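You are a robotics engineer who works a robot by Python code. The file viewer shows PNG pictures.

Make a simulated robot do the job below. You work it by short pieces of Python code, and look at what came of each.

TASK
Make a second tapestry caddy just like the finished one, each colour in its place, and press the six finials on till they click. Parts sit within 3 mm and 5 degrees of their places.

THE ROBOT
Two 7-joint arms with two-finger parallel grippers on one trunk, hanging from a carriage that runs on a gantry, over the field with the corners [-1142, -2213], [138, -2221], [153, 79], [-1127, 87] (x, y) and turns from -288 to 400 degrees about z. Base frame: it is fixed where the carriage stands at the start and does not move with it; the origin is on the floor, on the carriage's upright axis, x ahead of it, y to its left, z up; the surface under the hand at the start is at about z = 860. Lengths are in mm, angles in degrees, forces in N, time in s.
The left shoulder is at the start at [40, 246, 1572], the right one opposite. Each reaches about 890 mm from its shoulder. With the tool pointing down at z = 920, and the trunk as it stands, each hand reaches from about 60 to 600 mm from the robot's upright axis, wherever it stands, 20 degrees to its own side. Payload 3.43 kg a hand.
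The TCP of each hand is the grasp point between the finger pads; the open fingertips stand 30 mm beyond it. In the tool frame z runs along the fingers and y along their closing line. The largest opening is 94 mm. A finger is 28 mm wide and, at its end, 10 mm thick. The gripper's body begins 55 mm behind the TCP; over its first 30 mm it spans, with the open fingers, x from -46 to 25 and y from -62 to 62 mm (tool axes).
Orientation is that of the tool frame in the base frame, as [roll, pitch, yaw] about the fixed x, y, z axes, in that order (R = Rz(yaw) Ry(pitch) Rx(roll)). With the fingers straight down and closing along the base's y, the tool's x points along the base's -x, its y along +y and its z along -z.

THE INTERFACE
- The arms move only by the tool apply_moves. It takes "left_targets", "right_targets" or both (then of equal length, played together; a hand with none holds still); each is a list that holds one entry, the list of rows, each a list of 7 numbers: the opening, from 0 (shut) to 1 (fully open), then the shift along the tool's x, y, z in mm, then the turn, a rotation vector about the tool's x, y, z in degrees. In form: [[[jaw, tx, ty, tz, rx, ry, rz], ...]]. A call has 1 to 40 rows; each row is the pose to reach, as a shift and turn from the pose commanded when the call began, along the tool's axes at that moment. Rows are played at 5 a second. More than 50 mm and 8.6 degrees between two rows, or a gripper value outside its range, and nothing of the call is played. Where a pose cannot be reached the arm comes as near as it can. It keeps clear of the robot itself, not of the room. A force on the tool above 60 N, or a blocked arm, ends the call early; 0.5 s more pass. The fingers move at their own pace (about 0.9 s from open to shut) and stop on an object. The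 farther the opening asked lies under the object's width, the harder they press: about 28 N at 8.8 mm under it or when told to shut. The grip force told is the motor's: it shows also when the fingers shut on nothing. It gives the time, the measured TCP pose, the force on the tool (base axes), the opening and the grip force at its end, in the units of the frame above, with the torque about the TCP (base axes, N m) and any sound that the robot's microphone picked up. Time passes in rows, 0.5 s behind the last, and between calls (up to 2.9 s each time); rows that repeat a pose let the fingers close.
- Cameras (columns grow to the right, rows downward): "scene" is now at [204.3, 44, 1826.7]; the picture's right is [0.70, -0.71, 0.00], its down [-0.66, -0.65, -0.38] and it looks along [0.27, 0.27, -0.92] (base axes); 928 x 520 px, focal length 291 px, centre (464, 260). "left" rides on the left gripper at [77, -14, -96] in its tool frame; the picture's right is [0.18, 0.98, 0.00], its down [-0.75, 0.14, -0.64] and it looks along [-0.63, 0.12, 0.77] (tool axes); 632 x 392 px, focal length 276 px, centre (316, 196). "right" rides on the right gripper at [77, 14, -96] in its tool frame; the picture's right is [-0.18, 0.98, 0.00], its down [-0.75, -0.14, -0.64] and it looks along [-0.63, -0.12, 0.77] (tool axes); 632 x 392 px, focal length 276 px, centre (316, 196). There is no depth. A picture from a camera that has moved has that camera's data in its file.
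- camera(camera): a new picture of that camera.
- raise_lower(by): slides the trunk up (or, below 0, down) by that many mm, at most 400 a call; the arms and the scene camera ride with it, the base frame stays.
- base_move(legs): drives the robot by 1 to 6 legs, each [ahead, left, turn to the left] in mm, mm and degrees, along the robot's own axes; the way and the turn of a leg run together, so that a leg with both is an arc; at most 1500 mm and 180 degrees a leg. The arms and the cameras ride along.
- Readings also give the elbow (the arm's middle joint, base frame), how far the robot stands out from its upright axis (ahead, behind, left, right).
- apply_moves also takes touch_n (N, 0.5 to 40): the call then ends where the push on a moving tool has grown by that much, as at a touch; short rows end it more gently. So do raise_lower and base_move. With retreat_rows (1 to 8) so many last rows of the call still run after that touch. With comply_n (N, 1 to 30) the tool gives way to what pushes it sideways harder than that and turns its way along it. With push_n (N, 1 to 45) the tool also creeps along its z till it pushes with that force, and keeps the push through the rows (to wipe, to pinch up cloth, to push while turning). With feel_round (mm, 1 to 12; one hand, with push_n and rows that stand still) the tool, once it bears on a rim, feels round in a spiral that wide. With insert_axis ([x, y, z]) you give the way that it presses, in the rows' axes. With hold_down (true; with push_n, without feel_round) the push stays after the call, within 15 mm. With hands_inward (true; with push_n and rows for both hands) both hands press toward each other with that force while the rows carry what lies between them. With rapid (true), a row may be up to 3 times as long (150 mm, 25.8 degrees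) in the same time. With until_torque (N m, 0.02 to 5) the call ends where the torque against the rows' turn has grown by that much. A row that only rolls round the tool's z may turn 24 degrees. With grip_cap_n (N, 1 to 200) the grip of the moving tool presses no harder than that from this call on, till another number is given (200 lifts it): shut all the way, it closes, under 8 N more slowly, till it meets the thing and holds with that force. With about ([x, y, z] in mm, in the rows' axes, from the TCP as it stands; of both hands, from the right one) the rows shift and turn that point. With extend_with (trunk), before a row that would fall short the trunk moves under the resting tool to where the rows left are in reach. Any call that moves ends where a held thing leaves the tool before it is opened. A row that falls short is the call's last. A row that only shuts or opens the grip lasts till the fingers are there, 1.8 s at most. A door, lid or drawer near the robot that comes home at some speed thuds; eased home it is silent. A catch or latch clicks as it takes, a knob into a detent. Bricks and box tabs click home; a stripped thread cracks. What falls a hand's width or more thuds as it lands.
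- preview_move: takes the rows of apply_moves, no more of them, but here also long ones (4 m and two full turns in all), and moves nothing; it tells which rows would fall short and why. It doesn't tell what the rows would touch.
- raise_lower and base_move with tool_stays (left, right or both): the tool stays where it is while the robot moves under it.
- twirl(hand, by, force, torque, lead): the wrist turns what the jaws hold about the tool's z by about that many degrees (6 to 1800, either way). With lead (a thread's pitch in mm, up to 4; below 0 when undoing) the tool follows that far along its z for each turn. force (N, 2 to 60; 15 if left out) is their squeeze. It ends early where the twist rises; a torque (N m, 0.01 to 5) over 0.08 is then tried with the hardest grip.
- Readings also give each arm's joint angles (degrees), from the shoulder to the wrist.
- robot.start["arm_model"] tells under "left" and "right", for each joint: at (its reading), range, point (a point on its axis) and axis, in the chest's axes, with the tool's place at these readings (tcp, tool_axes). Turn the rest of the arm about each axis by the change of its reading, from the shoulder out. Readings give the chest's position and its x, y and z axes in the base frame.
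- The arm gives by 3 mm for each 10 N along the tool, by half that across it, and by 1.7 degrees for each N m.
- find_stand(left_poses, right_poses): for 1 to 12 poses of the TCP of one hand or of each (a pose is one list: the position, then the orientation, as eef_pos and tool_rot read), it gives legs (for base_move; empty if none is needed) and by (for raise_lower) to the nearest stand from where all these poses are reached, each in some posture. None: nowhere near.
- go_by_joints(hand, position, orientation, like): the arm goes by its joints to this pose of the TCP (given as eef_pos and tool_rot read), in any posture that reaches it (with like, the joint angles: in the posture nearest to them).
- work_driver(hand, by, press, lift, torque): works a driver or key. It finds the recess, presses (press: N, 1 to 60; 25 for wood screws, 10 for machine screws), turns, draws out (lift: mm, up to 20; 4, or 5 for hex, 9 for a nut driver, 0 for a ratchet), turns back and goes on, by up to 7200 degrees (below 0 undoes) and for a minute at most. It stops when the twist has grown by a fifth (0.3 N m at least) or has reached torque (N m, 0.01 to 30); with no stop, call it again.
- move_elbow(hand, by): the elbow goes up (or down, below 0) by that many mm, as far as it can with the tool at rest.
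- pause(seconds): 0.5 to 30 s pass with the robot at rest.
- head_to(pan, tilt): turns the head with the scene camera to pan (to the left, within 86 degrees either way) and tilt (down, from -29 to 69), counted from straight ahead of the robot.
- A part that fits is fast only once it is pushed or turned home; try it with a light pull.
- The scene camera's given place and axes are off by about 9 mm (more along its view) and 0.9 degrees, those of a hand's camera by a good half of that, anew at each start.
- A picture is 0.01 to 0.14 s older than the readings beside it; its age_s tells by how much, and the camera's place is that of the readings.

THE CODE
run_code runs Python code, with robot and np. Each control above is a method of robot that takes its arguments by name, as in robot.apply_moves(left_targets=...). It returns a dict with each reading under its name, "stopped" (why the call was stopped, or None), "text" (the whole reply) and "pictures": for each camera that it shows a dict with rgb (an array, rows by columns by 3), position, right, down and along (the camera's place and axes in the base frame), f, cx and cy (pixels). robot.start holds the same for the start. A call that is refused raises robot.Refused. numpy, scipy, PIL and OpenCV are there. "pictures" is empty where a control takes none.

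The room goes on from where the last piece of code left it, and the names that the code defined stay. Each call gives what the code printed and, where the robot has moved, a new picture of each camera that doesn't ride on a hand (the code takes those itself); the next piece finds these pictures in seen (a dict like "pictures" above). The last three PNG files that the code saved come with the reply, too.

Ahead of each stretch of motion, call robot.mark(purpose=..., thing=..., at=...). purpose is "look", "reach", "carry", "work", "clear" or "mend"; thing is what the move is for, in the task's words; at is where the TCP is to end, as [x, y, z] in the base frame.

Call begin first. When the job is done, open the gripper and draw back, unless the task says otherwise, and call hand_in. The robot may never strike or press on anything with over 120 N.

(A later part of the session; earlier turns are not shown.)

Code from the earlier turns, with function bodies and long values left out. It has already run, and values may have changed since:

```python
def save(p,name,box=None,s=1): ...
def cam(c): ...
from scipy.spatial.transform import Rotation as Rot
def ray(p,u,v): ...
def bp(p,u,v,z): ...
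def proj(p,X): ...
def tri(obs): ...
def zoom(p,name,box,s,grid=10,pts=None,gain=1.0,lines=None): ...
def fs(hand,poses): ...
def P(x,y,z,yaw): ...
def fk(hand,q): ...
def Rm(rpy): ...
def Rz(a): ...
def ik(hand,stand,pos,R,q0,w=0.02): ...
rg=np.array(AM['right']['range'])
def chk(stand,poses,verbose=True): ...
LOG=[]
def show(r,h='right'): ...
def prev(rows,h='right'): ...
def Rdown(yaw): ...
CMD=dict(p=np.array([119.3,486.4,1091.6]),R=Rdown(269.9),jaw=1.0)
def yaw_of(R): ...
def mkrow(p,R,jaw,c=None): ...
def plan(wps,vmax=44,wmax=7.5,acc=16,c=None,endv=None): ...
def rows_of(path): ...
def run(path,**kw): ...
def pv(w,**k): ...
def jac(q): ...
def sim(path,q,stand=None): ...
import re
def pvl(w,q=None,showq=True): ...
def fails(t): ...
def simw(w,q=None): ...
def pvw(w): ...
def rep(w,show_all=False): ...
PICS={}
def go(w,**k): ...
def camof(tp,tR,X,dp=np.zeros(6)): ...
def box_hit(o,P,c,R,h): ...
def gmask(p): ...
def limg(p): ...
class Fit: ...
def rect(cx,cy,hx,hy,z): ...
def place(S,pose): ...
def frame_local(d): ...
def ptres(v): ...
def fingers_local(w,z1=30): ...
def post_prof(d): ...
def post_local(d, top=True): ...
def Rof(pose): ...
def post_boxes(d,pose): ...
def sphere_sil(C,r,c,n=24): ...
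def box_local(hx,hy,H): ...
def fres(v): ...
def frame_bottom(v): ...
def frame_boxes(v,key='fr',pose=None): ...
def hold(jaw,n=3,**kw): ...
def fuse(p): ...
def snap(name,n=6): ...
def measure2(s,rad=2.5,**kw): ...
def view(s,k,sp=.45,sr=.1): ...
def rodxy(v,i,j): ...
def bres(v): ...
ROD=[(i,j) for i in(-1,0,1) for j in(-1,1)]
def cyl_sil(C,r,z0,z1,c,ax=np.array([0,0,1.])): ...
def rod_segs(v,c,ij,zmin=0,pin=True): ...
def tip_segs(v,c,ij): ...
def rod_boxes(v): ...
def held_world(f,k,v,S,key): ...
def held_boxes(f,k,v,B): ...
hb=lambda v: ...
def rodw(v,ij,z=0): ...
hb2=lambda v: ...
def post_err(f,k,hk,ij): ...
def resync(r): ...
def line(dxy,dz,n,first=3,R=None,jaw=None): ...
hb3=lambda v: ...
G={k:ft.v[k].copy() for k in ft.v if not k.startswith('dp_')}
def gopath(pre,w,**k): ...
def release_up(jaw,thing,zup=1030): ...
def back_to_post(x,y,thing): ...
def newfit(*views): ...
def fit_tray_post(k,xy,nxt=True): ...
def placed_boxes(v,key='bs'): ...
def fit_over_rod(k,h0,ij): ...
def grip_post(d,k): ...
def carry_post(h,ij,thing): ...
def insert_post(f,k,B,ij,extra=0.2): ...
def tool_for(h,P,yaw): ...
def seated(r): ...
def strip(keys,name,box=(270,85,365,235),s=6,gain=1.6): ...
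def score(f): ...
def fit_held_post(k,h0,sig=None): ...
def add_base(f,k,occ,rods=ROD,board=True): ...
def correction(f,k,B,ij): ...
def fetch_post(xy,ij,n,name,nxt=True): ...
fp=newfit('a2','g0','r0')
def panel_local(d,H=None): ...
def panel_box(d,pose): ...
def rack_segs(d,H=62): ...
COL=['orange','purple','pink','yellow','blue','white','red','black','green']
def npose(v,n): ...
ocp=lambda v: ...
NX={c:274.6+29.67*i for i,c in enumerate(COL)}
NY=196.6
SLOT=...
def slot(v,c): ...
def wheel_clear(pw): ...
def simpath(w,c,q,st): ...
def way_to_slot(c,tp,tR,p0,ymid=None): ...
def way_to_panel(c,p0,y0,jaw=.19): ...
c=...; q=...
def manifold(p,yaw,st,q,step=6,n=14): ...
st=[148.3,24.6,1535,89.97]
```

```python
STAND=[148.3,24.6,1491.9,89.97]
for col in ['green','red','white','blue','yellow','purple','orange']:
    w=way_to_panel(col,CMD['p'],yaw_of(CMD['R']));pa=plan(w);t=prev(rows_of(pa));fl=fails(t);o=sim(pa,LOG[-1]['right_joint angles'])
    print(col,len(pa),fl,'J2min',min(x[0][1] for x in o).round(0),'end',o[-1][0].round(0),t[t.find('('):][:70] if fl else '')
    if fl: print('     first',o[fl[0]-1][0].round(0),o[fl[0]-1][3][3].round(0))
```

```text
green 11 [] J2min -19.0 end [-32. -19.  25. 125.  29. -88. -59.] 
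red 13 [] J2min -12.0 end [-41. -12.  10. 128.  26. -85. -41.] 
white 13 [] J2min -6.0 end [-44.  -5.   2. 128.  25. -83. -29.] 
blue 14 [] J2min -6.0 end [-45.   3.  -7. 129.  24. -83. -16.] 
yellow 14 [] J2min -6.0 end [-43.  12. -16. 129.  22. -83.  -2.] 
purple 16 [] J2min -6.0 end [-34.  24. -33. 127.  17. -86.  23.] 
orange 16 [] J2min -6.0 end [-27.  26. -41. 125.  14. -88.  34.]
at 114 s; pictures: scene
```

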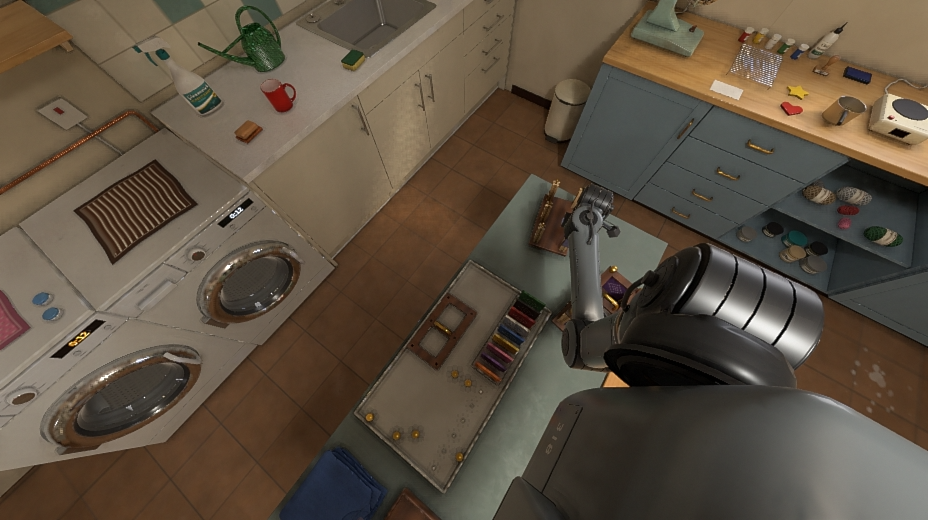

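```python
for col in ['green','red','orange','yellow','blue','white','purple']:
  for flip in ((0,180) if col in('green','red','orange','yellow') else (0,)):
    m,yw=slot(G,col);yw=yw+flip;yw=(yw+180)%360-180;tp=np.r_[m[:2],1075-40]
    w1=[(x[0],x[1]) for x in way_to_panel(col,CMD['p'],yaw_of(CMD['R']))]
    w2=way_to_slot(col,tp,Rdown(yw),np.array([NX[col],NY,969]),-65 if col=='purple' else None)
    w2=[((x[0][0],x[0][1],min(x[0][2],1061)),x[1] if np.ndim(x[1])==0 else yaw_of(x[1])) for x in w2]+[(tp-[0,0,93],yw)]
    w=w1+w2;t=pvw(w);fl=fails(t);o=simw(w)
    print(col,round(yw),len(w),fl,'end',o[-2][0].round(0),t[t.find('('):][:80] if fl else '')
```

```text
green -166 16 [10, 11, 12, 13, 14, 15] end [   5.   23.   58.   77.   40. -102.  -24.] (row 10: the arm would meet the robot's body; short by 16.0 mm and 3.0 degrees; 
green 14 16 [] end [   8.   20.   71.   80.   -5. -101. -171.] 
red -166 16 [10, 11, 12, 13, 14, 15, 16] end [  12.   24.   48.   72.   38. -100.  -14.] (row 10: the arm would meet the robot's body; short by 28.0 mm and 5.0 degrees; 
red 14 16 [] end [  12.   21.   60.   76.   -5. -100. -161.] 
orange -166 16 [11, 12, 13, 14, 15, 16] end [  -6.   12.   54.   97.   43. -108.  -19.] (row 11: the arm would meet the robot's body; short by 71.0 mm and 8.0 degrees; 
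orange 14 16 [11, 12, 13, 14, 15] end [   3.    5.   70.  100.   -2. -106. -172.] (row 11: the arm would meet the robot's body; short by 206.0 mm and 30.0 degrees
yellow -166 16 [11, 12, 13, 14, 15, 16] end [  -1.   15.   43.   93.   43. -107.   -9.] (row 11: the arm would meet the robot's body; short by 137.0 mm and 18.0 degrees
yellow 14 16 [10, 11, 12, 13, 14] end [   5.    7.   58.   96.   -2. -105. -160.] (row 10: the arm would meet the robot's body; short by 4.0 mm and 1.0 degrees; a
blue -76 16 [11, 12, 13, 14, 15] end [  -5.    4.   53.  106.   23. -107.  -89.] (row 11: the arm would meet the robot's body; short by 156.0 mm and 4.0 degrees;
white -76 16 [10, 11, 12, 13, 14] end [   4.   15.   58.   89.   20. -104.  -92.] (row 10: the arm would meet the robot's body; short by 10.0 mm and 0.0 degrees; 
purple -76 16 [10, 11, 12, 13, 14, 15] end [ 13.  28.  60.  65.  15. -96. -93.] (row 10: the arm would meet the robot's body; short by 4.0 mm and 1.0 degrees; a
at 114 s; pictures: scene
```

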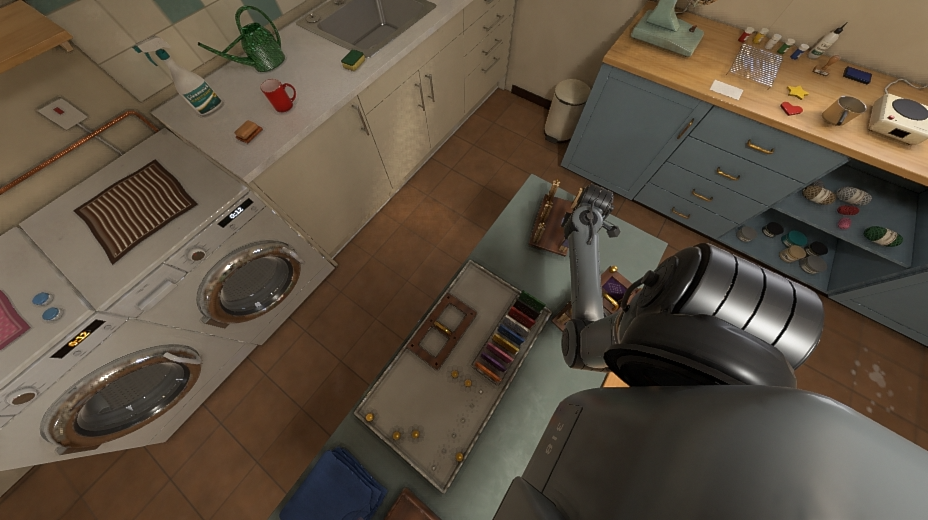

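```python
SLOT.update(red=((1,1),(0,1)),yellow=((0,1),(-1,1)),green=((1,-1),(0,-1)),orange=((0,-1),(-1,-1)))
robot.mark(purpose='clear',thing='the sixth post',at=[745,200,1001])
hold(.36,1)
z0=LOG[-1]['chest position'][2]
r=robot.raise_lower(by=40);show(r);CMD['p'][2]+=40;STAND[2]=1532
robot.mark(purpose='reach',thing='the white panel',at=[NX['white'],NY,969])
x=NX['white'];p0=CMD['p'].copy()
w=[((p0[0]-3,p0[1],1028),-76.3,.36),((690,215,1036),-80,.3),((550,240,1025),-88,.2),((x+8,NY+4,1008),-90.3,.19),((x,NY,997),-90.3,.19)]
go(w)
p=snap('n1');zoom(p,'a.png',(100,0,540,280),4,gain=1.5)
```

```text
t 114.9 stop None pos [746.6, 200.3, 962.4] rot [-179.8, 0.1, -76.1] F [0.5, -0.1, 0.1] T [-0.01, -0.04, 0.01] w 34.2 gf 0.1
   q [-2.8, -1.3, 62.4, 97.2, 22.5, -95.0, -98.8] elbow [416.8, 63.9, 1149.4] chest [148.3, 24.6, 1491.7]
   cmd [745.3 199.9 961.3] -76.33 meas-cmd [1.3 0.4 1.1] rows 1
   TEXT ["right joints allow a turn about the tool's z of: [310.0, -150.0]"]
t 116.0 stop None pos [744.7, 200.8, 1001.7] rot [-179.8, 0.1, -76.1] F [-0.3, -0.2, 0.3] T [-0.01, 0.0, 0.05] w 34.2 gf 0.0
   q [-2.9, -1.2, 62.1, 97.2, 23.4, -94.9, -99.3] elbow [414.2, 61.8, 1194.0] chest [149.2, 23.9, 1531.5]
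t 118.9 stop None pos [422.8, 196.2, 999.5] rot [179.9, -0.2, -90.1] F [-0.4, -0.4, 0.3] T [-0.03, 0.0, 0.01] w 18.3 gf 0.1
   q [-42.3, -6.2, -0.1, 125.9, 35.8, -82.1, -39.6] elbow [355.6, -140.9, 1262.5] chest [148.2, 25.1, 1532.3]
   cmd [423.  196.6 997. ] -90.3 meas-cmd [-0.2 -0.4  2.5] rows 11
   TEXT ["right joints allow a turn about the tool's z of: [250.0, -240.0]"]
at 119 s; pictures: scene, a.png
```

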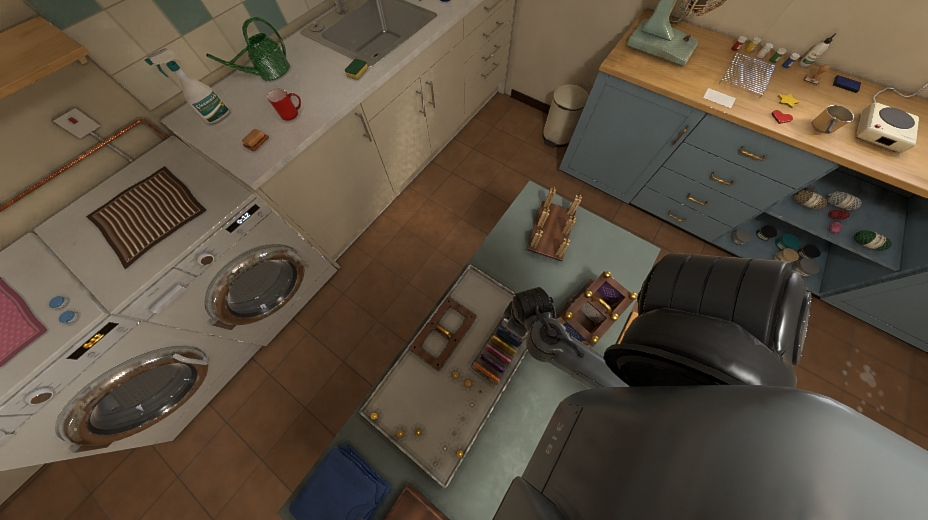

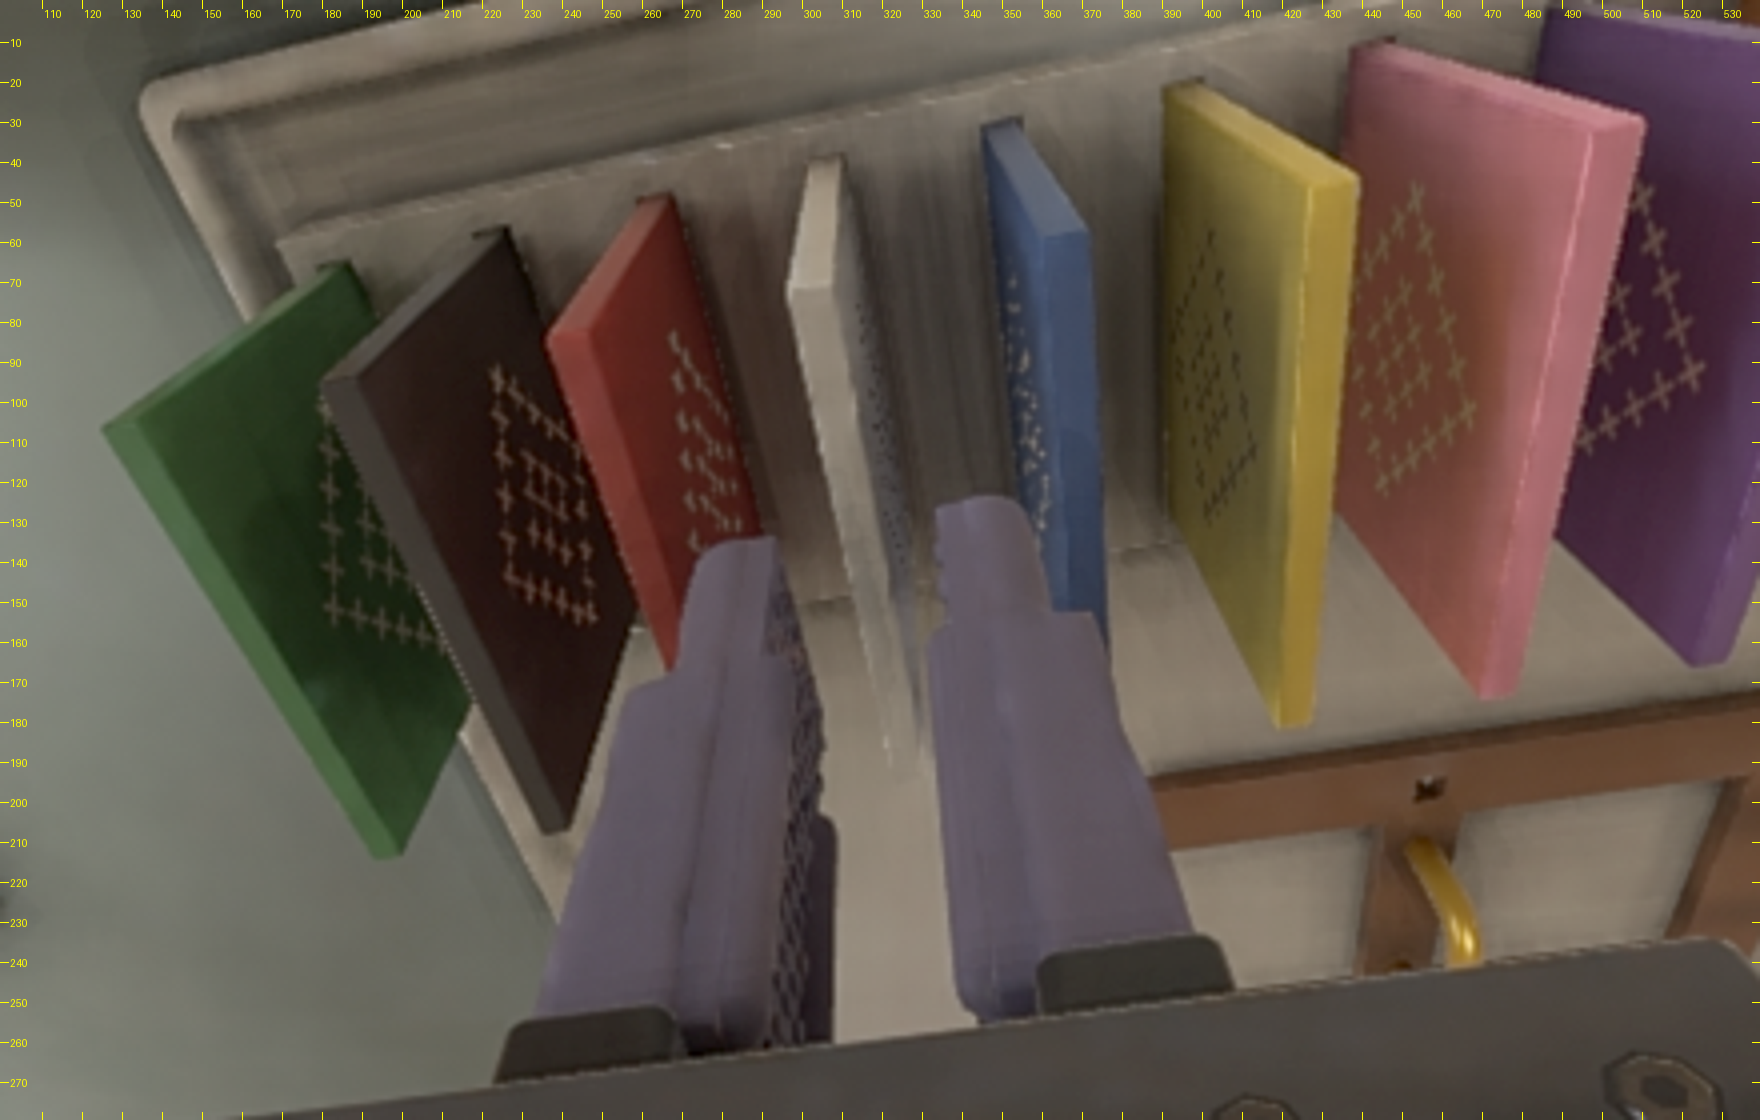

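```python
fp.view('n1',sp=.7)
for n in COL:
    if n not in fp.v: fp.add(n,[NX[n],NY,-.3,0,0],[2,2,1,.1,1])
ocp=lambda v:sum([panel_box(v['nd'],npose(v,n)) for n in COL],[])
for it in fp.items:
    if it['occ']: it['occ']=ocp
for n in COL[1:]: fp.item('n1',lambda v,c,n=n:place(rack_segs(v['nd']),npose(v,n)),occ=ocp,tag=n)
fp.item('n1',lambda v,c:place(frame_local(v['fd']),v['fr']),occ=ocp,tag='frame')
fp.run((3,2,1.5,1.2));fp.report(['nd','nz']+COL+['dp_n1'])
print(fp.tool('n1')[0]-CMD['p'])
fp.draw('n1','a.png',(100,0,632,280),3)
```

```text
nd [2.72, 37.97, 88.0] sd [0.01, 0.1, 0.01]
nz [956.62] sd [0.32]
orange [274.59, 196.63, -0.29, 0.04, 0.51] sd [0.2, 0.16, 0.07, 0.08, 0.12]
purple [303.98, 196.42, -0.68, 0.04, 0.72] sd [0.17, 0.18, 0.16, 0.09, 0.33]
pink [333.68, 196.27, -0.6, 0.01, 0.24] sd [0.18, 0.21, 0.15, 0.1, 0.28]
yellow [363.56, 196.18, -0.47, -0.0, 0.25] sd [0.21, 0.23, 0.14, 0.1, 0.23]
blue [393.2, 195.67, -0.2, 0.0, -0.3] sd [0.28, 0.25, 0.3, 0.1, 0.24]
white [423.38, 195.85, -0.43, -0.0, -0.03] sd [0.3, 0.29, 0.13, 0.1, 0.19]
red [453.19, 195.34, -0.14, -0.02, 0.5] sd [0.37, 0.3, 0.18, 0.1, 0.36]
black [483.25, 197.97, -0.19, 0.01, -0.69] sd [0.41, 0.33, 0.17, 0.1, 0.37]
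green [512.94, 196.73, -0.41, -0.02, 0.18] sd [0.46, 0.34, 0.17, 0.1, 0.41]
dp_n1 [-0.06, 0.19, 0.26, -0.13, -0.11, -0.05] sd [0.3, 0.25, 0.26, 0.06, 0.06, 0.06]
[('a2', 'frame', 612, 0.13), ('g0', 'frame', 570, 0.1), ('a2', 'orange', 259, 0.17), ('a2', 'purple', 29, 0.12), ('g0', 'orange', 408, 0.16), ('g0', 'purple', 6, 0.08), ('r0', 'red', 133, 0.12), ('r0', 'black', 145, 0.3), ('r0', 'green', 141, 0.11), ('n1', 'purple', 337, 0.28), ('n1', 'pink', 303, 0.21), ('n1', 'yellow', 264, 0.22), ('n1', 'blue', 124, 0.18), ('n1', 'white', 207, 0.13), ('n1', 'red', 127, 0.19), ('n1', 'black', 150, 0.14), ('n1', 'green', 209, 0.27), ('n1', 'frame', 244, 0.12)]
[-0.4 -0.   1.5]
at 119 s; pictures: a.png
```

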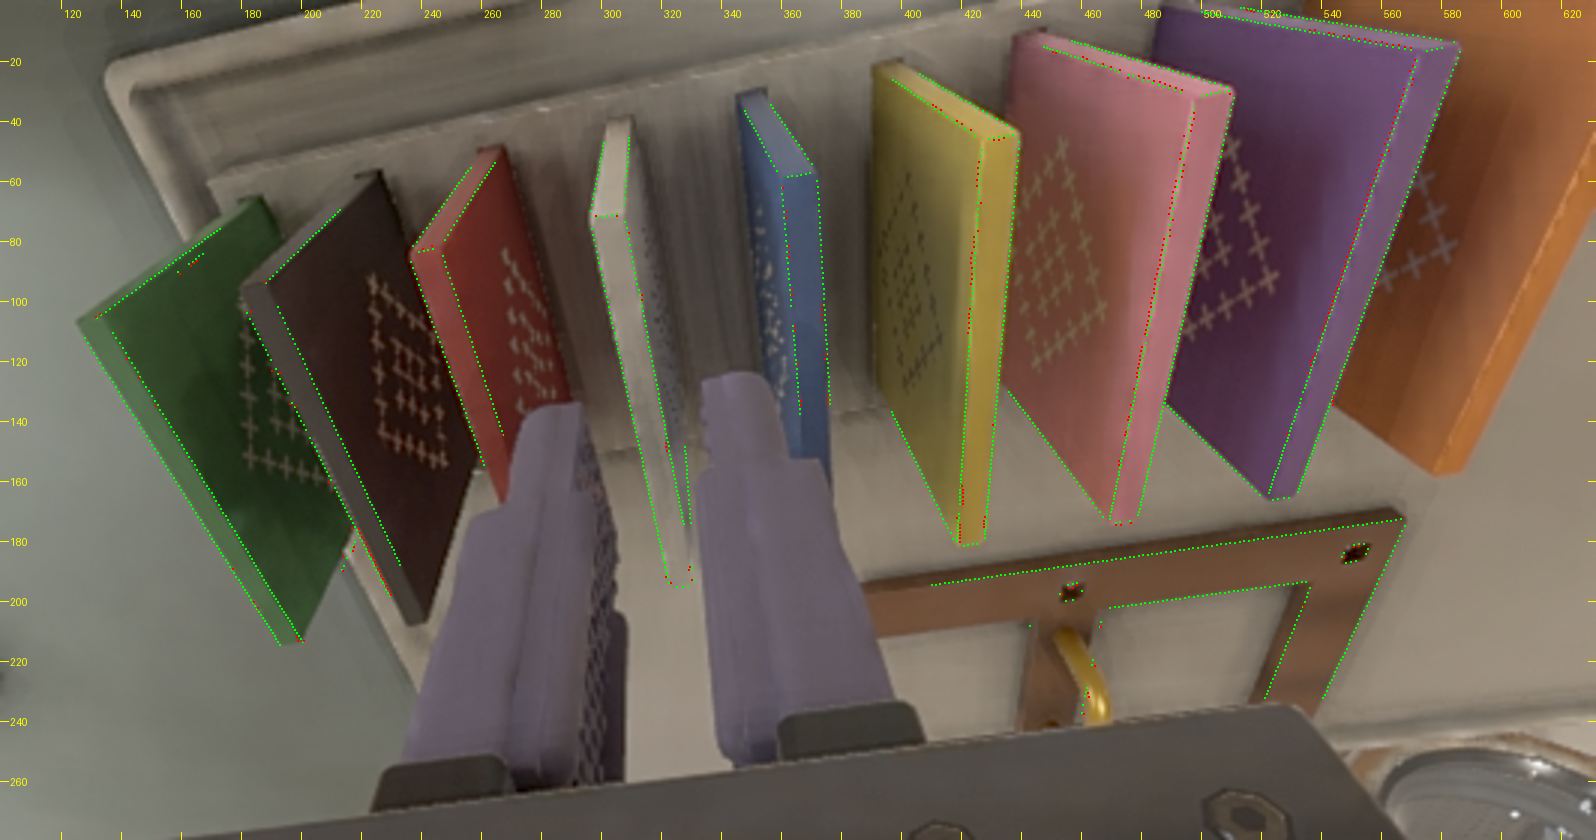

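```python
CMD['p'][2]+=1.2;BIAS=np.array([.6,.5,0.])
G['nd']=np.array([2.68,37.97,88.5]);NZ=956.6
NP={c:np.array([274.3+29.8*i,196.6-.18*i]) for i,c in enumerate(COL)};NP['green'][1]=195.8;NP['orange'][0]=274.6
x,y=NP['white']
robot.mark(purpose='reach',thing='the white panel',at=[x,y,969])
pa=plan([((x+.3,y,969),-90.4,.19)],acc=12);pa+=[(pa[-1][0],pa[-1][1],0)]
r=run(pa)
p=snap('n1b');zoom(p,'a.png',(220,10,420,280),5,gain=1.5)
```

```text
t 121.5 stop None pos [423.6, 195.0, 969.5] rot [179.9, -0.3, -90.7] F [0.0, -0.2, 0.4] T [0.0, 0.01, -0.01] w 4.5 gf 27.8
   q [-42.8, -8.4, 8.7, 121.2, 1.2, -78.0, -12.7] elbow [350.2, -140.0, 1266.7] chest [148.2, 25.1, 1532.3]
   cmd [423.6 195.7 969. ] -90.4 meas-cmd [ 0.  -0.7  0.5] rows 5
   TEXT ["right joints allow a turn about the tool's z of: [0.0, -280.0]"]
at 122 s; pictures: scene, a.png
```

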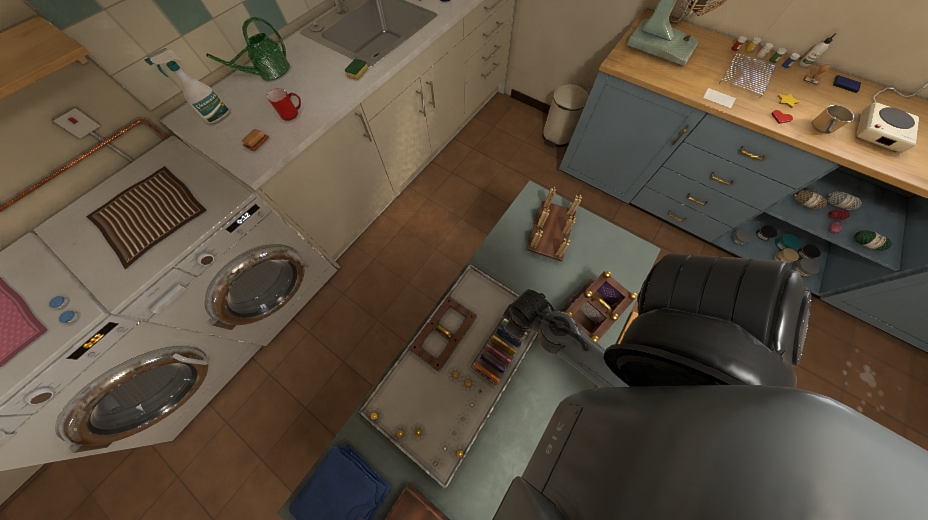

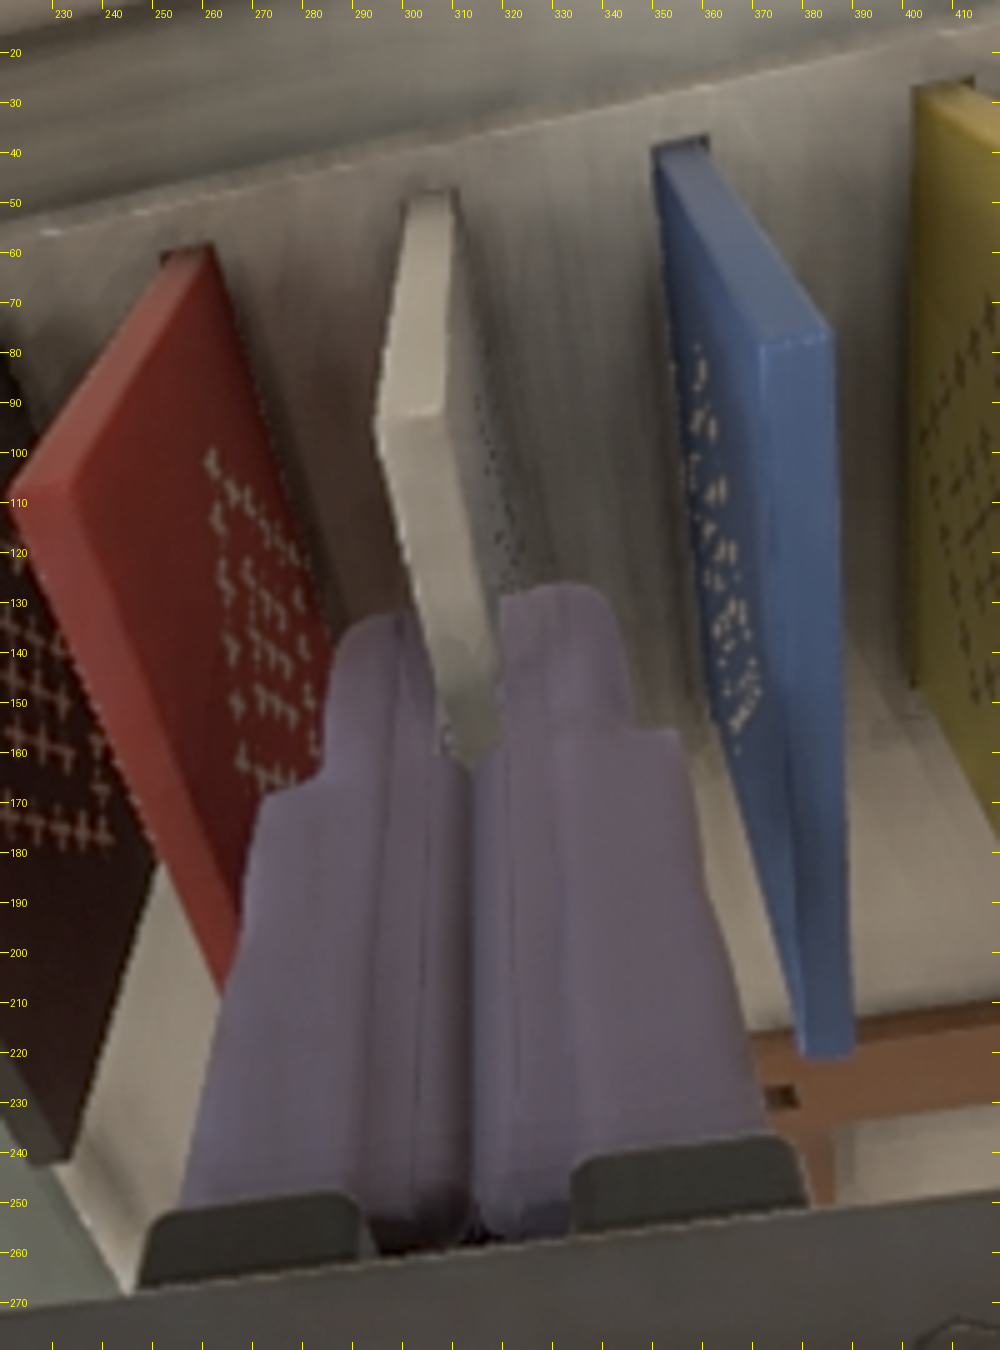

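```python
def panel_target(col,h,gap):
    m,yw=slot(G,col)
    # held panel frame: its thickness along local x in panel_local, so turn by 90
    return tool_for(h,m+[0,0,G['pd'][4]+gap+G['nd'][2]],yw)
def way_to_slot(tp,tR,p0,turn=25):
    x=p0[0];y1=yaw_of(tR);zt=1100;y0=yaw_of(CMD['R'])
    ym=max(y0+turn,y0+(y1-y0)*.3)
    w=[((x,p0[1],1000),y0,0),((x,p0[1]+25,1014),y0,0),((x+3,282,1026),y0+2,0),((x+70,315,1042),ym,0),(((x+70+690)/2,(315*2+tp[1])/3,1072),ym+(y1-ym)*.45,0),((680,(310+tp[1])/2,zt),ym+(y1-ym)*.8,0)]
    if tp[0]>760: w+=[((tp[0]-25,tp[1]+2,zt),y1,0)]
    w+=[((tp[0]-2,tp[1],zt-4),tR,0),((tp[0],tp[1],zt-14),tR,0),(tp,tR,0)]
    return w
h=np.array([0,0,NZ-969.3,0,0,0])
tp,tR=panel_target('white',h,5);print(tp)
w=way_to_slot(tp,tR,CMD['p']);pa=plan(w);t=prev(rows_of(pa));print(len(pa),t)
o=sim(pa,LOG[-1]['right_joint angles'])
for a,b in zip(pa,o): print(a[0],round(yaw_of(a[1])),b[0].round(0),round(wheel_clear(b[2])))
```

```text
[ 821.8  264.6 1076.5]
17 every row is in reach
[423.6 195.7 978. ] -90 [-44.  -9.   9. 123.   1. -79. -13.] 151
[ 423.6  196.5 1002.4] -90 [-45.  -9.   8. 128.   1. -82. -13.] 150
[ 423.7  232.5 1017. ] -90 [-39.  -6.   7. 127.   2. -88. -11.] 152
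[ 425.8  275.3 1024.3] -89 [-31.  -4.   7. 124.   2. -93. -10.] 152
[ 438.8  296.7 1030.8] -82 [-27.  -5.  10. 123.  -1. -96. -18.] 164
[ 456.   306.  1034.3] -75 [-24.  -7.  14. 122.  -3. -97. -28.] 177
[ 478.7  313.2 1038.6] -67 [-21.  -9.  20. 121.  -6. -98. -38.] 191
[ 519.5  312.7 1049.3] -66 [ -16.  -10.   28.  120.   -6. -101.  -47.] 210
[ 560.1  304.3 1062. ] -68 [ -13.  -11.   36.  120.   -5. -103.  -54.] 225
[ 600.8  296.9 1075.1] -71 [  -9.  -10.   43.  119.   -4. -106.  -59.] 239
[ 640.8  292.2 1091.4] -73 [  -5.   -7.   48.  117.   -3. -109.  -63.] 253
[ 682.7  286.9 1100. ] -74 [  -1.   -3.   53.  113.   -2. -111.  -67.] 265
[ 725.4  279.  1100. ] -75 [   2.    1.   58.  108.   -2. -110.  -71.] 276
[ 768.   270.7 1100. ] -76 [   4.    6.   62.  102.   -2. -109.  -74.] 288
[ 807.   265.6 1099.4] -76 [   6.   11.   64.   95.   -3. -108.  -76.] 300
[ 821.8  264.6 1085.3] -76 [   7.   13.   65.   91.   -3. -105.  -77.] 303
[ 821.8  264.6 1076.5] -76 [   7.   13.   65.   90.   -3. -104.  -77.] 302
at 122 s; pictures: scene
```

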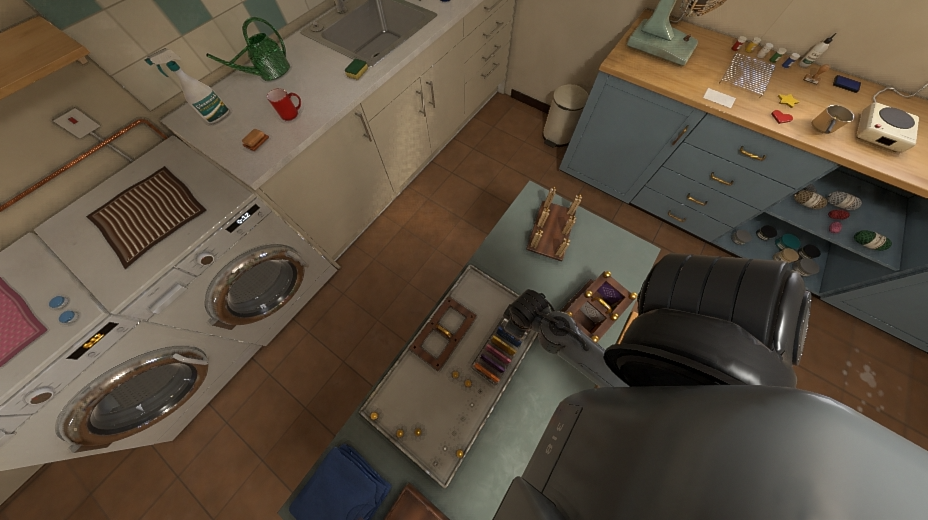

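```python
AX=Rz(G['bs'][3])[:,0]
def way_to_slot(tp,tR,p0,turn=25):
    x=p0[0];y1=yaw_of(tR);zt=1102;y0=yaw_of(CMD['R'])
    ym=max(y0+turn,y0+(y1-y0)*.3);top=np.r_[tp[:2],zt]
    w=[((x,p0[1],1000),y0,0),((x,p0[1]+25,1014),y0,0),((x+3,282,1026),y0+2,0),((x+70,315,1042),ym,0),(((x+70+670)/2,(315*2+tp[1])/3,1072),ym+(y1-ym)*.45,0),((670,(290+tp[1])/2,zt),ym+(y1-ym)*.8,0)]
    w+=[(top-AX*22,y1,0),(top-[0,0,5],tR,0),(top-[0,0,14],tR,0),(tp,tR,0)]
    return w
robot.mark(purpose='carry',thing='the white panel',at=list(tp-[0,0,94]))
r=go(way_to_slot(tp,tR,CMD['p']),acc=8)
p=snap('s1');zoom(p,'a.png',(130,0,500,270),4,gain=1.3);zoom(p,'b.png',(280,20,350,170),9,gain=1.3)
```

```text
t 125.8 stop None pos [822.8, 263.4, 1075.1] rot [-179.7, 0.1, -76.1] F [0.1, 0.6, 0.3] T [0.0, 0.02, -0.01] w 4.5 gf 28.0
   q [6.3, 12.7, 64.6, 89.5, -1.7, -103.4, -77.6] elbow [497.6, 114.5, 1210.2] chest [148.3, 24.6, 1532.2]
   cmd [ 821.8  264.6 1076.5] -76.33 meas-cmd [ 1.  -1.2 -1.4] rows 20
   TEXT ["right joints allow a turn about the tool's z of: [50.0, -150.0]"]
at 126 s; pictures: scene, a.png, b.png
```

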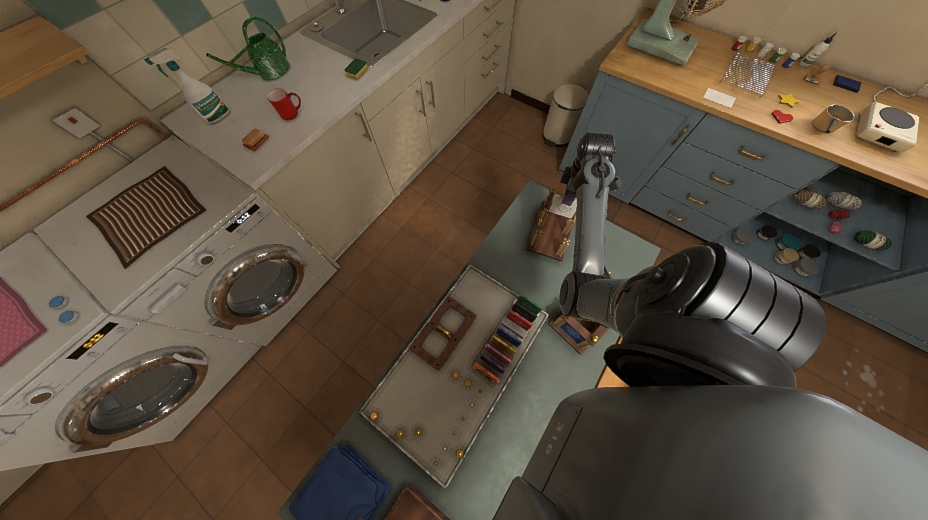

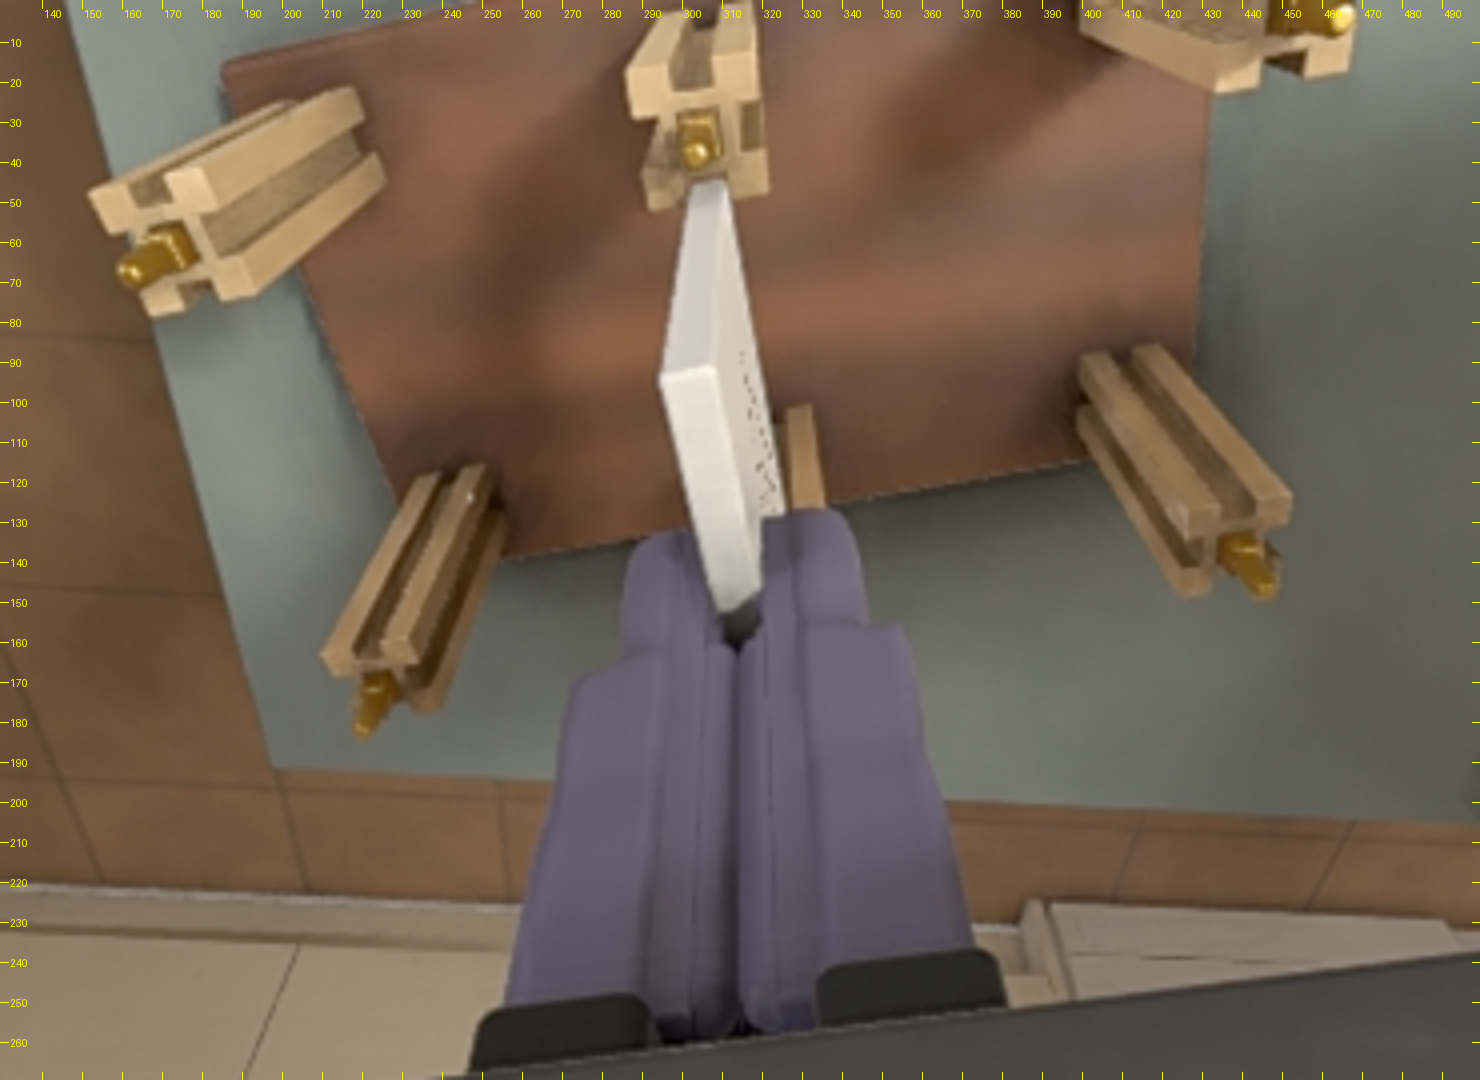

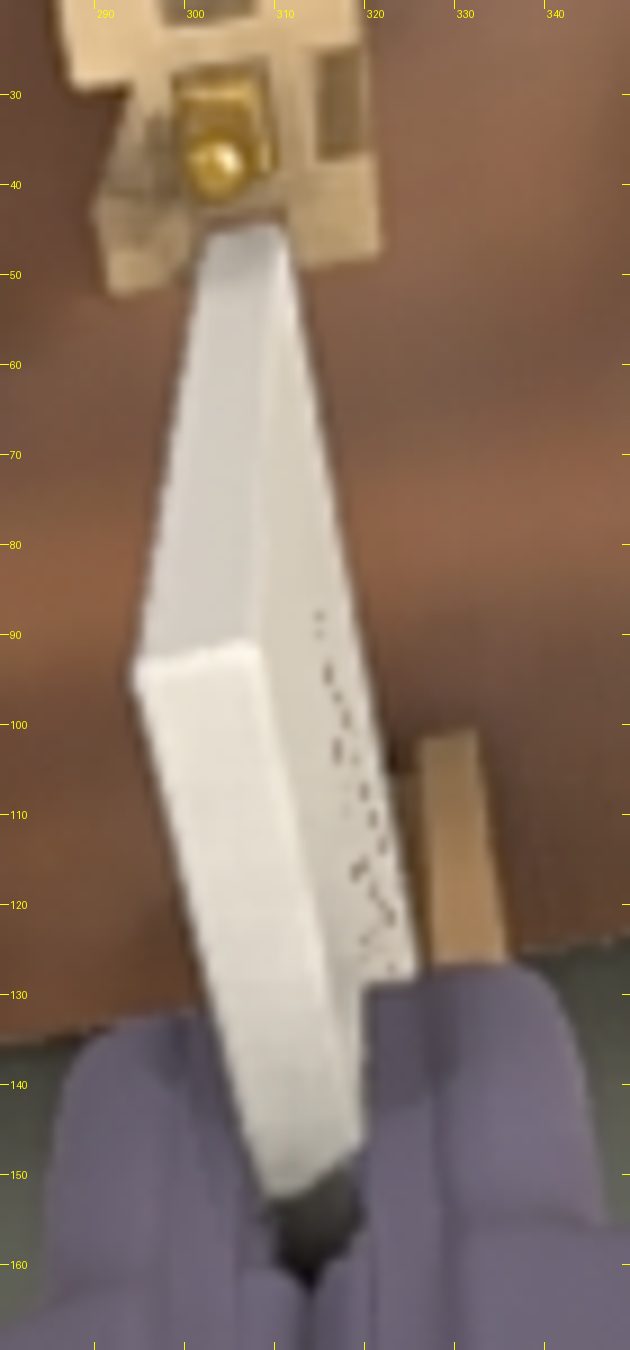

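```python
PANELS=[]   # placed
def hp_local(v): d=v['nd'];return box_local(d[1],d[0],d[2])
def hp_box(v,pose): d=v['nd'];R=Rof(pose);return [(pose[:3]+R@[0,0,-d[2]/2],R,np.array([d[1],d[0],d[2]/2]))]
def ppose(v,ij):
    a=v[f'P{ij}'];return np.r_[place([(*(rodxy(v,*ij)+a[:2]),v['pd'][4])],v['bs'])[0],v['bs'][3]+a[2]]
def panel_boxes(v):
    B=[]
    for c in PANELS:
        m,yw=slot(v,c);B+=hp_box(v,np.r_[m+[0,0,v['nd'][2]],yw])
    return B
def fit_scene(k,extra_occ=lambda f,v:[],sp=.6):
    f=newfit();f.view(k,sp=sp,sr=.12);f.add('bs',G['bs'],[.15,.15,.1,.06]);f.add('nd',G['nd'],0)
    for ij in ROD: f.add(f'P{ij}',[0,0,0],[.3,.3,1.5])
    occ=lambda v:sum([post_boxes(v['pd'],ppose(v,ij)) for ij in ROD],[])+rod_boxes(v)+panel_boxes(v)+extra_occ(f,v)
    for ij in ROD: f.item(k,lambda v,c,ij=ij:place(post_local(v['pd'])[:-4],ppose(v,ij)),occ=occ,tag=f'{ij}',w=.6)
    f.item(k,lambda v,c:np.concatenate([rod_segs(v,c,r,zmin=91) for r in ROD]),occ=occ,tag='stubs');f.items[-1]['end']=.8
    f.item(k,lambda v,c:np.concatenate([tip_segs(v,c,r) for r in ROD]),occ=occ,tag='tips');f.items[-1]['end']=0
    f.item(k,lambda v,c:place(rect(0,0,v['bd'][4],v['bd'][5],0),v['bs']),occ=occ,tag='board',w=.1)
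    return f,occ
def fit_slot(k,h0,col,free_nd=False):
    f,occ=fit_scene(k,lambda f,v:held_boxes(f,k,v,hp_box(v,v['h'])))
    f.add('h',h0,[1.2,.3,.4,.25,.4,.6])
    if free_nd: f.add('nd',G['nd'],[.2,.01,1.5])
    f.item(k,lambda v,c:held_world(f,k,v,hp_local(v),'h'),occ=occ,tag='held')
    f.run((3,2,1.5,1.2));f.report(['h','nd','dp_'+k]+[f'P{ij}' for ij in SLOT[col]])
    return f,slot_err(f,k,col)
def slot_err(f,k,col):
    v=f.v;d=v['nd'];m,yw=slot(v,col);R=Rz(yw);c=v['pd'][2]
    C=held_world(f,k,v,[(d[1],0,-d[2]),(-d[1],0,-d[2]),(0,0,0),(0,0,-d[2])],'h')
    Gs=[]
    for s,ij in zip((1,-1),SLOT[col]):
        P=ppose(v,ij);u=Rz(P[3]-v['bs'][3])@R[:,0];Gs.append(P[:3]-s*u*7)
    Gs=np.array(Gs);E=(C[:2]-Gs)@R;ax=(C[2]-C[3])@R/d[2]
    print('near end (along,across,up)',np.round(E[0],2),'far end',np.round(E[1],2),'lean along/across deg',np.round(np.degrees(ax[:2]),2))
    return dict(C=C,G=Gs,R=R,E=E)
np.set_printoptions(precision=2)
f,e=fit_slot('s1',h,'white',True);f.draw('s1','a.png',(130,0,500,200),4,gain=1.2);f.draw('s1','b.png',(280,0,350,170),8,gain=1.2)
```

```text
h [0.76, -0.23, -12.77, -0.05, -0.1, 0.31] sd [0.17, 0.12, 0.39, 0.19, 0.1, 0.35]
nd [2.77, 37.97, 88.42] sd [0.05, 0.01, 1.48]
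dp_s1 [-0.1, 0.1, 0.09, -0.0, -0.02, 0.02] sd [0.22, 0.2, 0.22, 0.06, 0.07, 0.06]
P(0, -1) [0.13, -0.02, -2.22] sd [0.14, 0.11, 0.57]
P(0, 1) [-0.11, -0.05, -0.15] sd [0.21, 0.28, 1.23]
[('s1', '(-1, -1)', 83, 0.14), ('s1', '(-1, 1)', 253, 0.17), ('s1', '(0, -1)', 93, 0.22), ('s1', '(0, 1)', 34, 0.22), ('s1', '(1, -1)', 146, 0.13), ('s1', '(1, 1)', 241, 0.14), ('s1', 'stubs', 33, 0.2), ('s1', 'tips', 18, 0.12), ('s1', 'board', 203, 0.5), ('s1', 'held', 129, 0.13)]
near end (along,across,up) [ 0.83 -0.62  4.39] far end [ 0.9  -0.34  4.85] lean along/across deg [ 0.35 -0.16]
at 126 s; pictures: a.png, b.png
```

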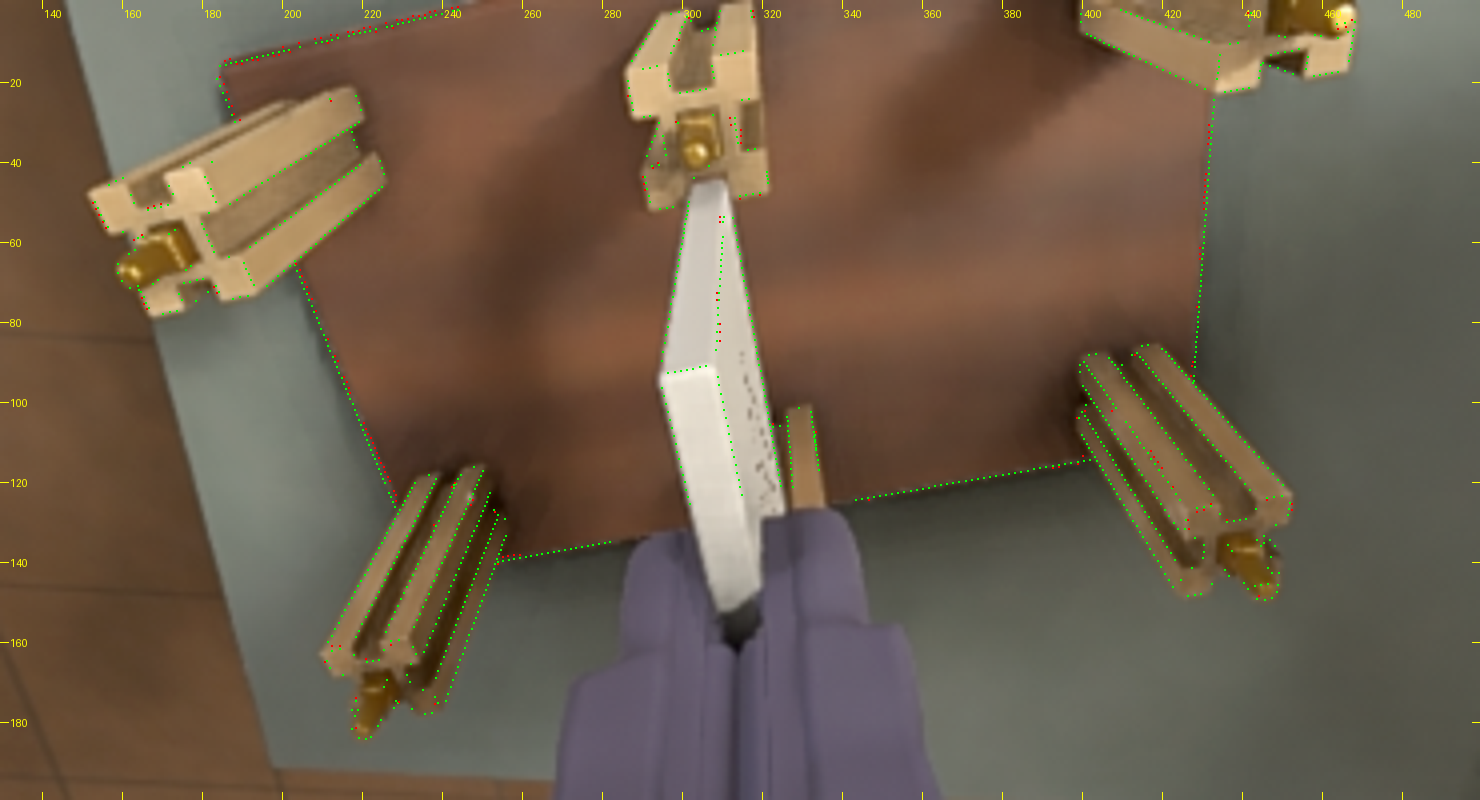

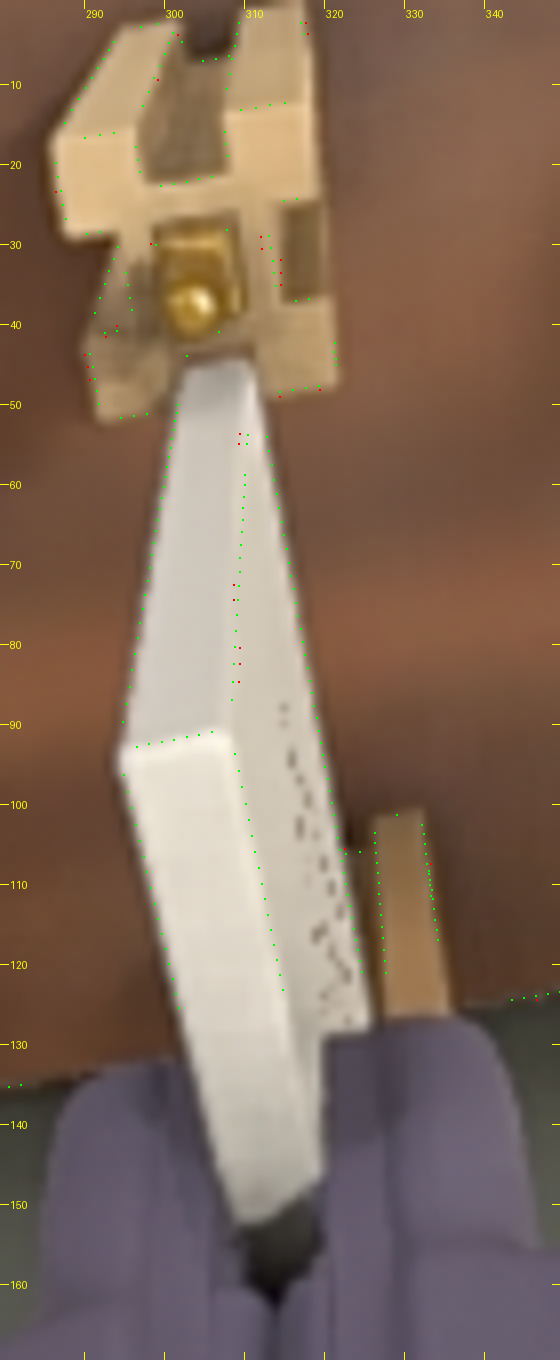

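```python
def corner_check(f,k,name='a.png'):
    v=f.v;d=v['nd'];c=f.cam(k)
    S=held_world(f,k,v,[((d[1],-d[0],-d[2]),(d[1],d[0],-d[2]))],'h');uv=proj(c,S[0]);m=uv.mean(0)
    print('pred bottom edge',uv.round(1).tolist())
    vs=np.arange(-6,7)+round(m[1]);a=PICS[k]['img'][vs.astype(int)][:,int(round(m[0]))-2:int(round(m[0]))+3].mean(1)
    print([(int(x),*map(int,y)) for x,y in zip(vs,a)])
corner_check(f,'s1')
```

```text
pred bottom edge [[311.0, 44.0], [302.5, 45.8]]
[(39, 130, 97, 39), (40, 125, 93, 44), (41, 123, 93, 53), (42, 124, 96, 62), (43, 114, 86, 58), (44, 106, 80, 60), (45, 132, 113, 97), (46, 149, 136, 123), (47, 153, 144, 132), (48, 158, 149, 137), (49, 164, 155, 143), (50, 171, 162, 149), (51, 181, 171, 159)]
at 126 s; pictures: none, as the robot has not moved
```

```python
def slot_corr(f,k,e):
    C,Gs=e['C'],e['G'];tp,_=f.tool(k)
    ax=C[2]-C[3];ax/=np.linalg.norm(ax);R1=Rot.from_rotvec(np.cross(ax,[0,0,1.])).as_matrix()
    a=R1@(C[0]-C[1]);b=Gs[0]-Gs[1];dy=np.degrees(np.arctan2(b[1],b[0])-np.arctan2(a[1],a[0]));dy=(dy+180)%360-180
    Rd=Rz(dy)@R1;d=Gs.mean(0)-(tp+Rd@(C[3]-tp));print('corr',d,'yaw',round(dy,2));return d,Rd
def insert_panel(f,k,e,touch=4,extra=0.):
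    d,Rd=slot_corr(f,k,e);p0=CMD['p']+[d[0],d[1],0];R=Rd@CMD['R'];gap=-d[2];tot=gap+G['pd'][4]+extra
    zs=[.8,max(1.2,gap-1.5),gap+.5,gap+3];zs+=list(np.linspace(gap+3,tot,19)[1:])
    r=run([(p0-[0,0,z],R,0) for z in zs],touch_n=touch)
    if r['stopped']:
        m=re.search(r'row (\d+)',r['stopped']);n=int(m.group(1))
        CMD['p'][2]=r['right_eef_pos'][2];print('STOPPED at',r['right_eef_pos'][2],'of',p0[2]-tot,'row',n)
    return r
r=insert_panel(f,'s1',e)
p=snap('s1b');zoom(p,'a.png',(100,0,540,270),4,gain=1.3)
```

```text
corr [ 0.39  1.62 -4.62] yaw 0.21
t 130.6 stop None pos [821.7, 266.7, 982.5] rot [179.8, -0.1, -76.1] F [0.8, 0.8, 0.4] T [0.0, 0.06, 0.04] w 4.5 gf 28.0
   q [6.0, 12.9, 64.1, 74.6, -2.2, -89.0, -76.6] elbow [498.7, 110.6, 1210.5] chest [148.3, 24.6, 1532.2]
   cmd [822.23 266.2  982.37] -76.12 meas-cmd [-0.53  0.5   0.13] rows 22
   TEXT ["right joints allow a turn about the tool's z of: [360.0, -220.0]"]
at 131 s; pictures: scene, a.png
```

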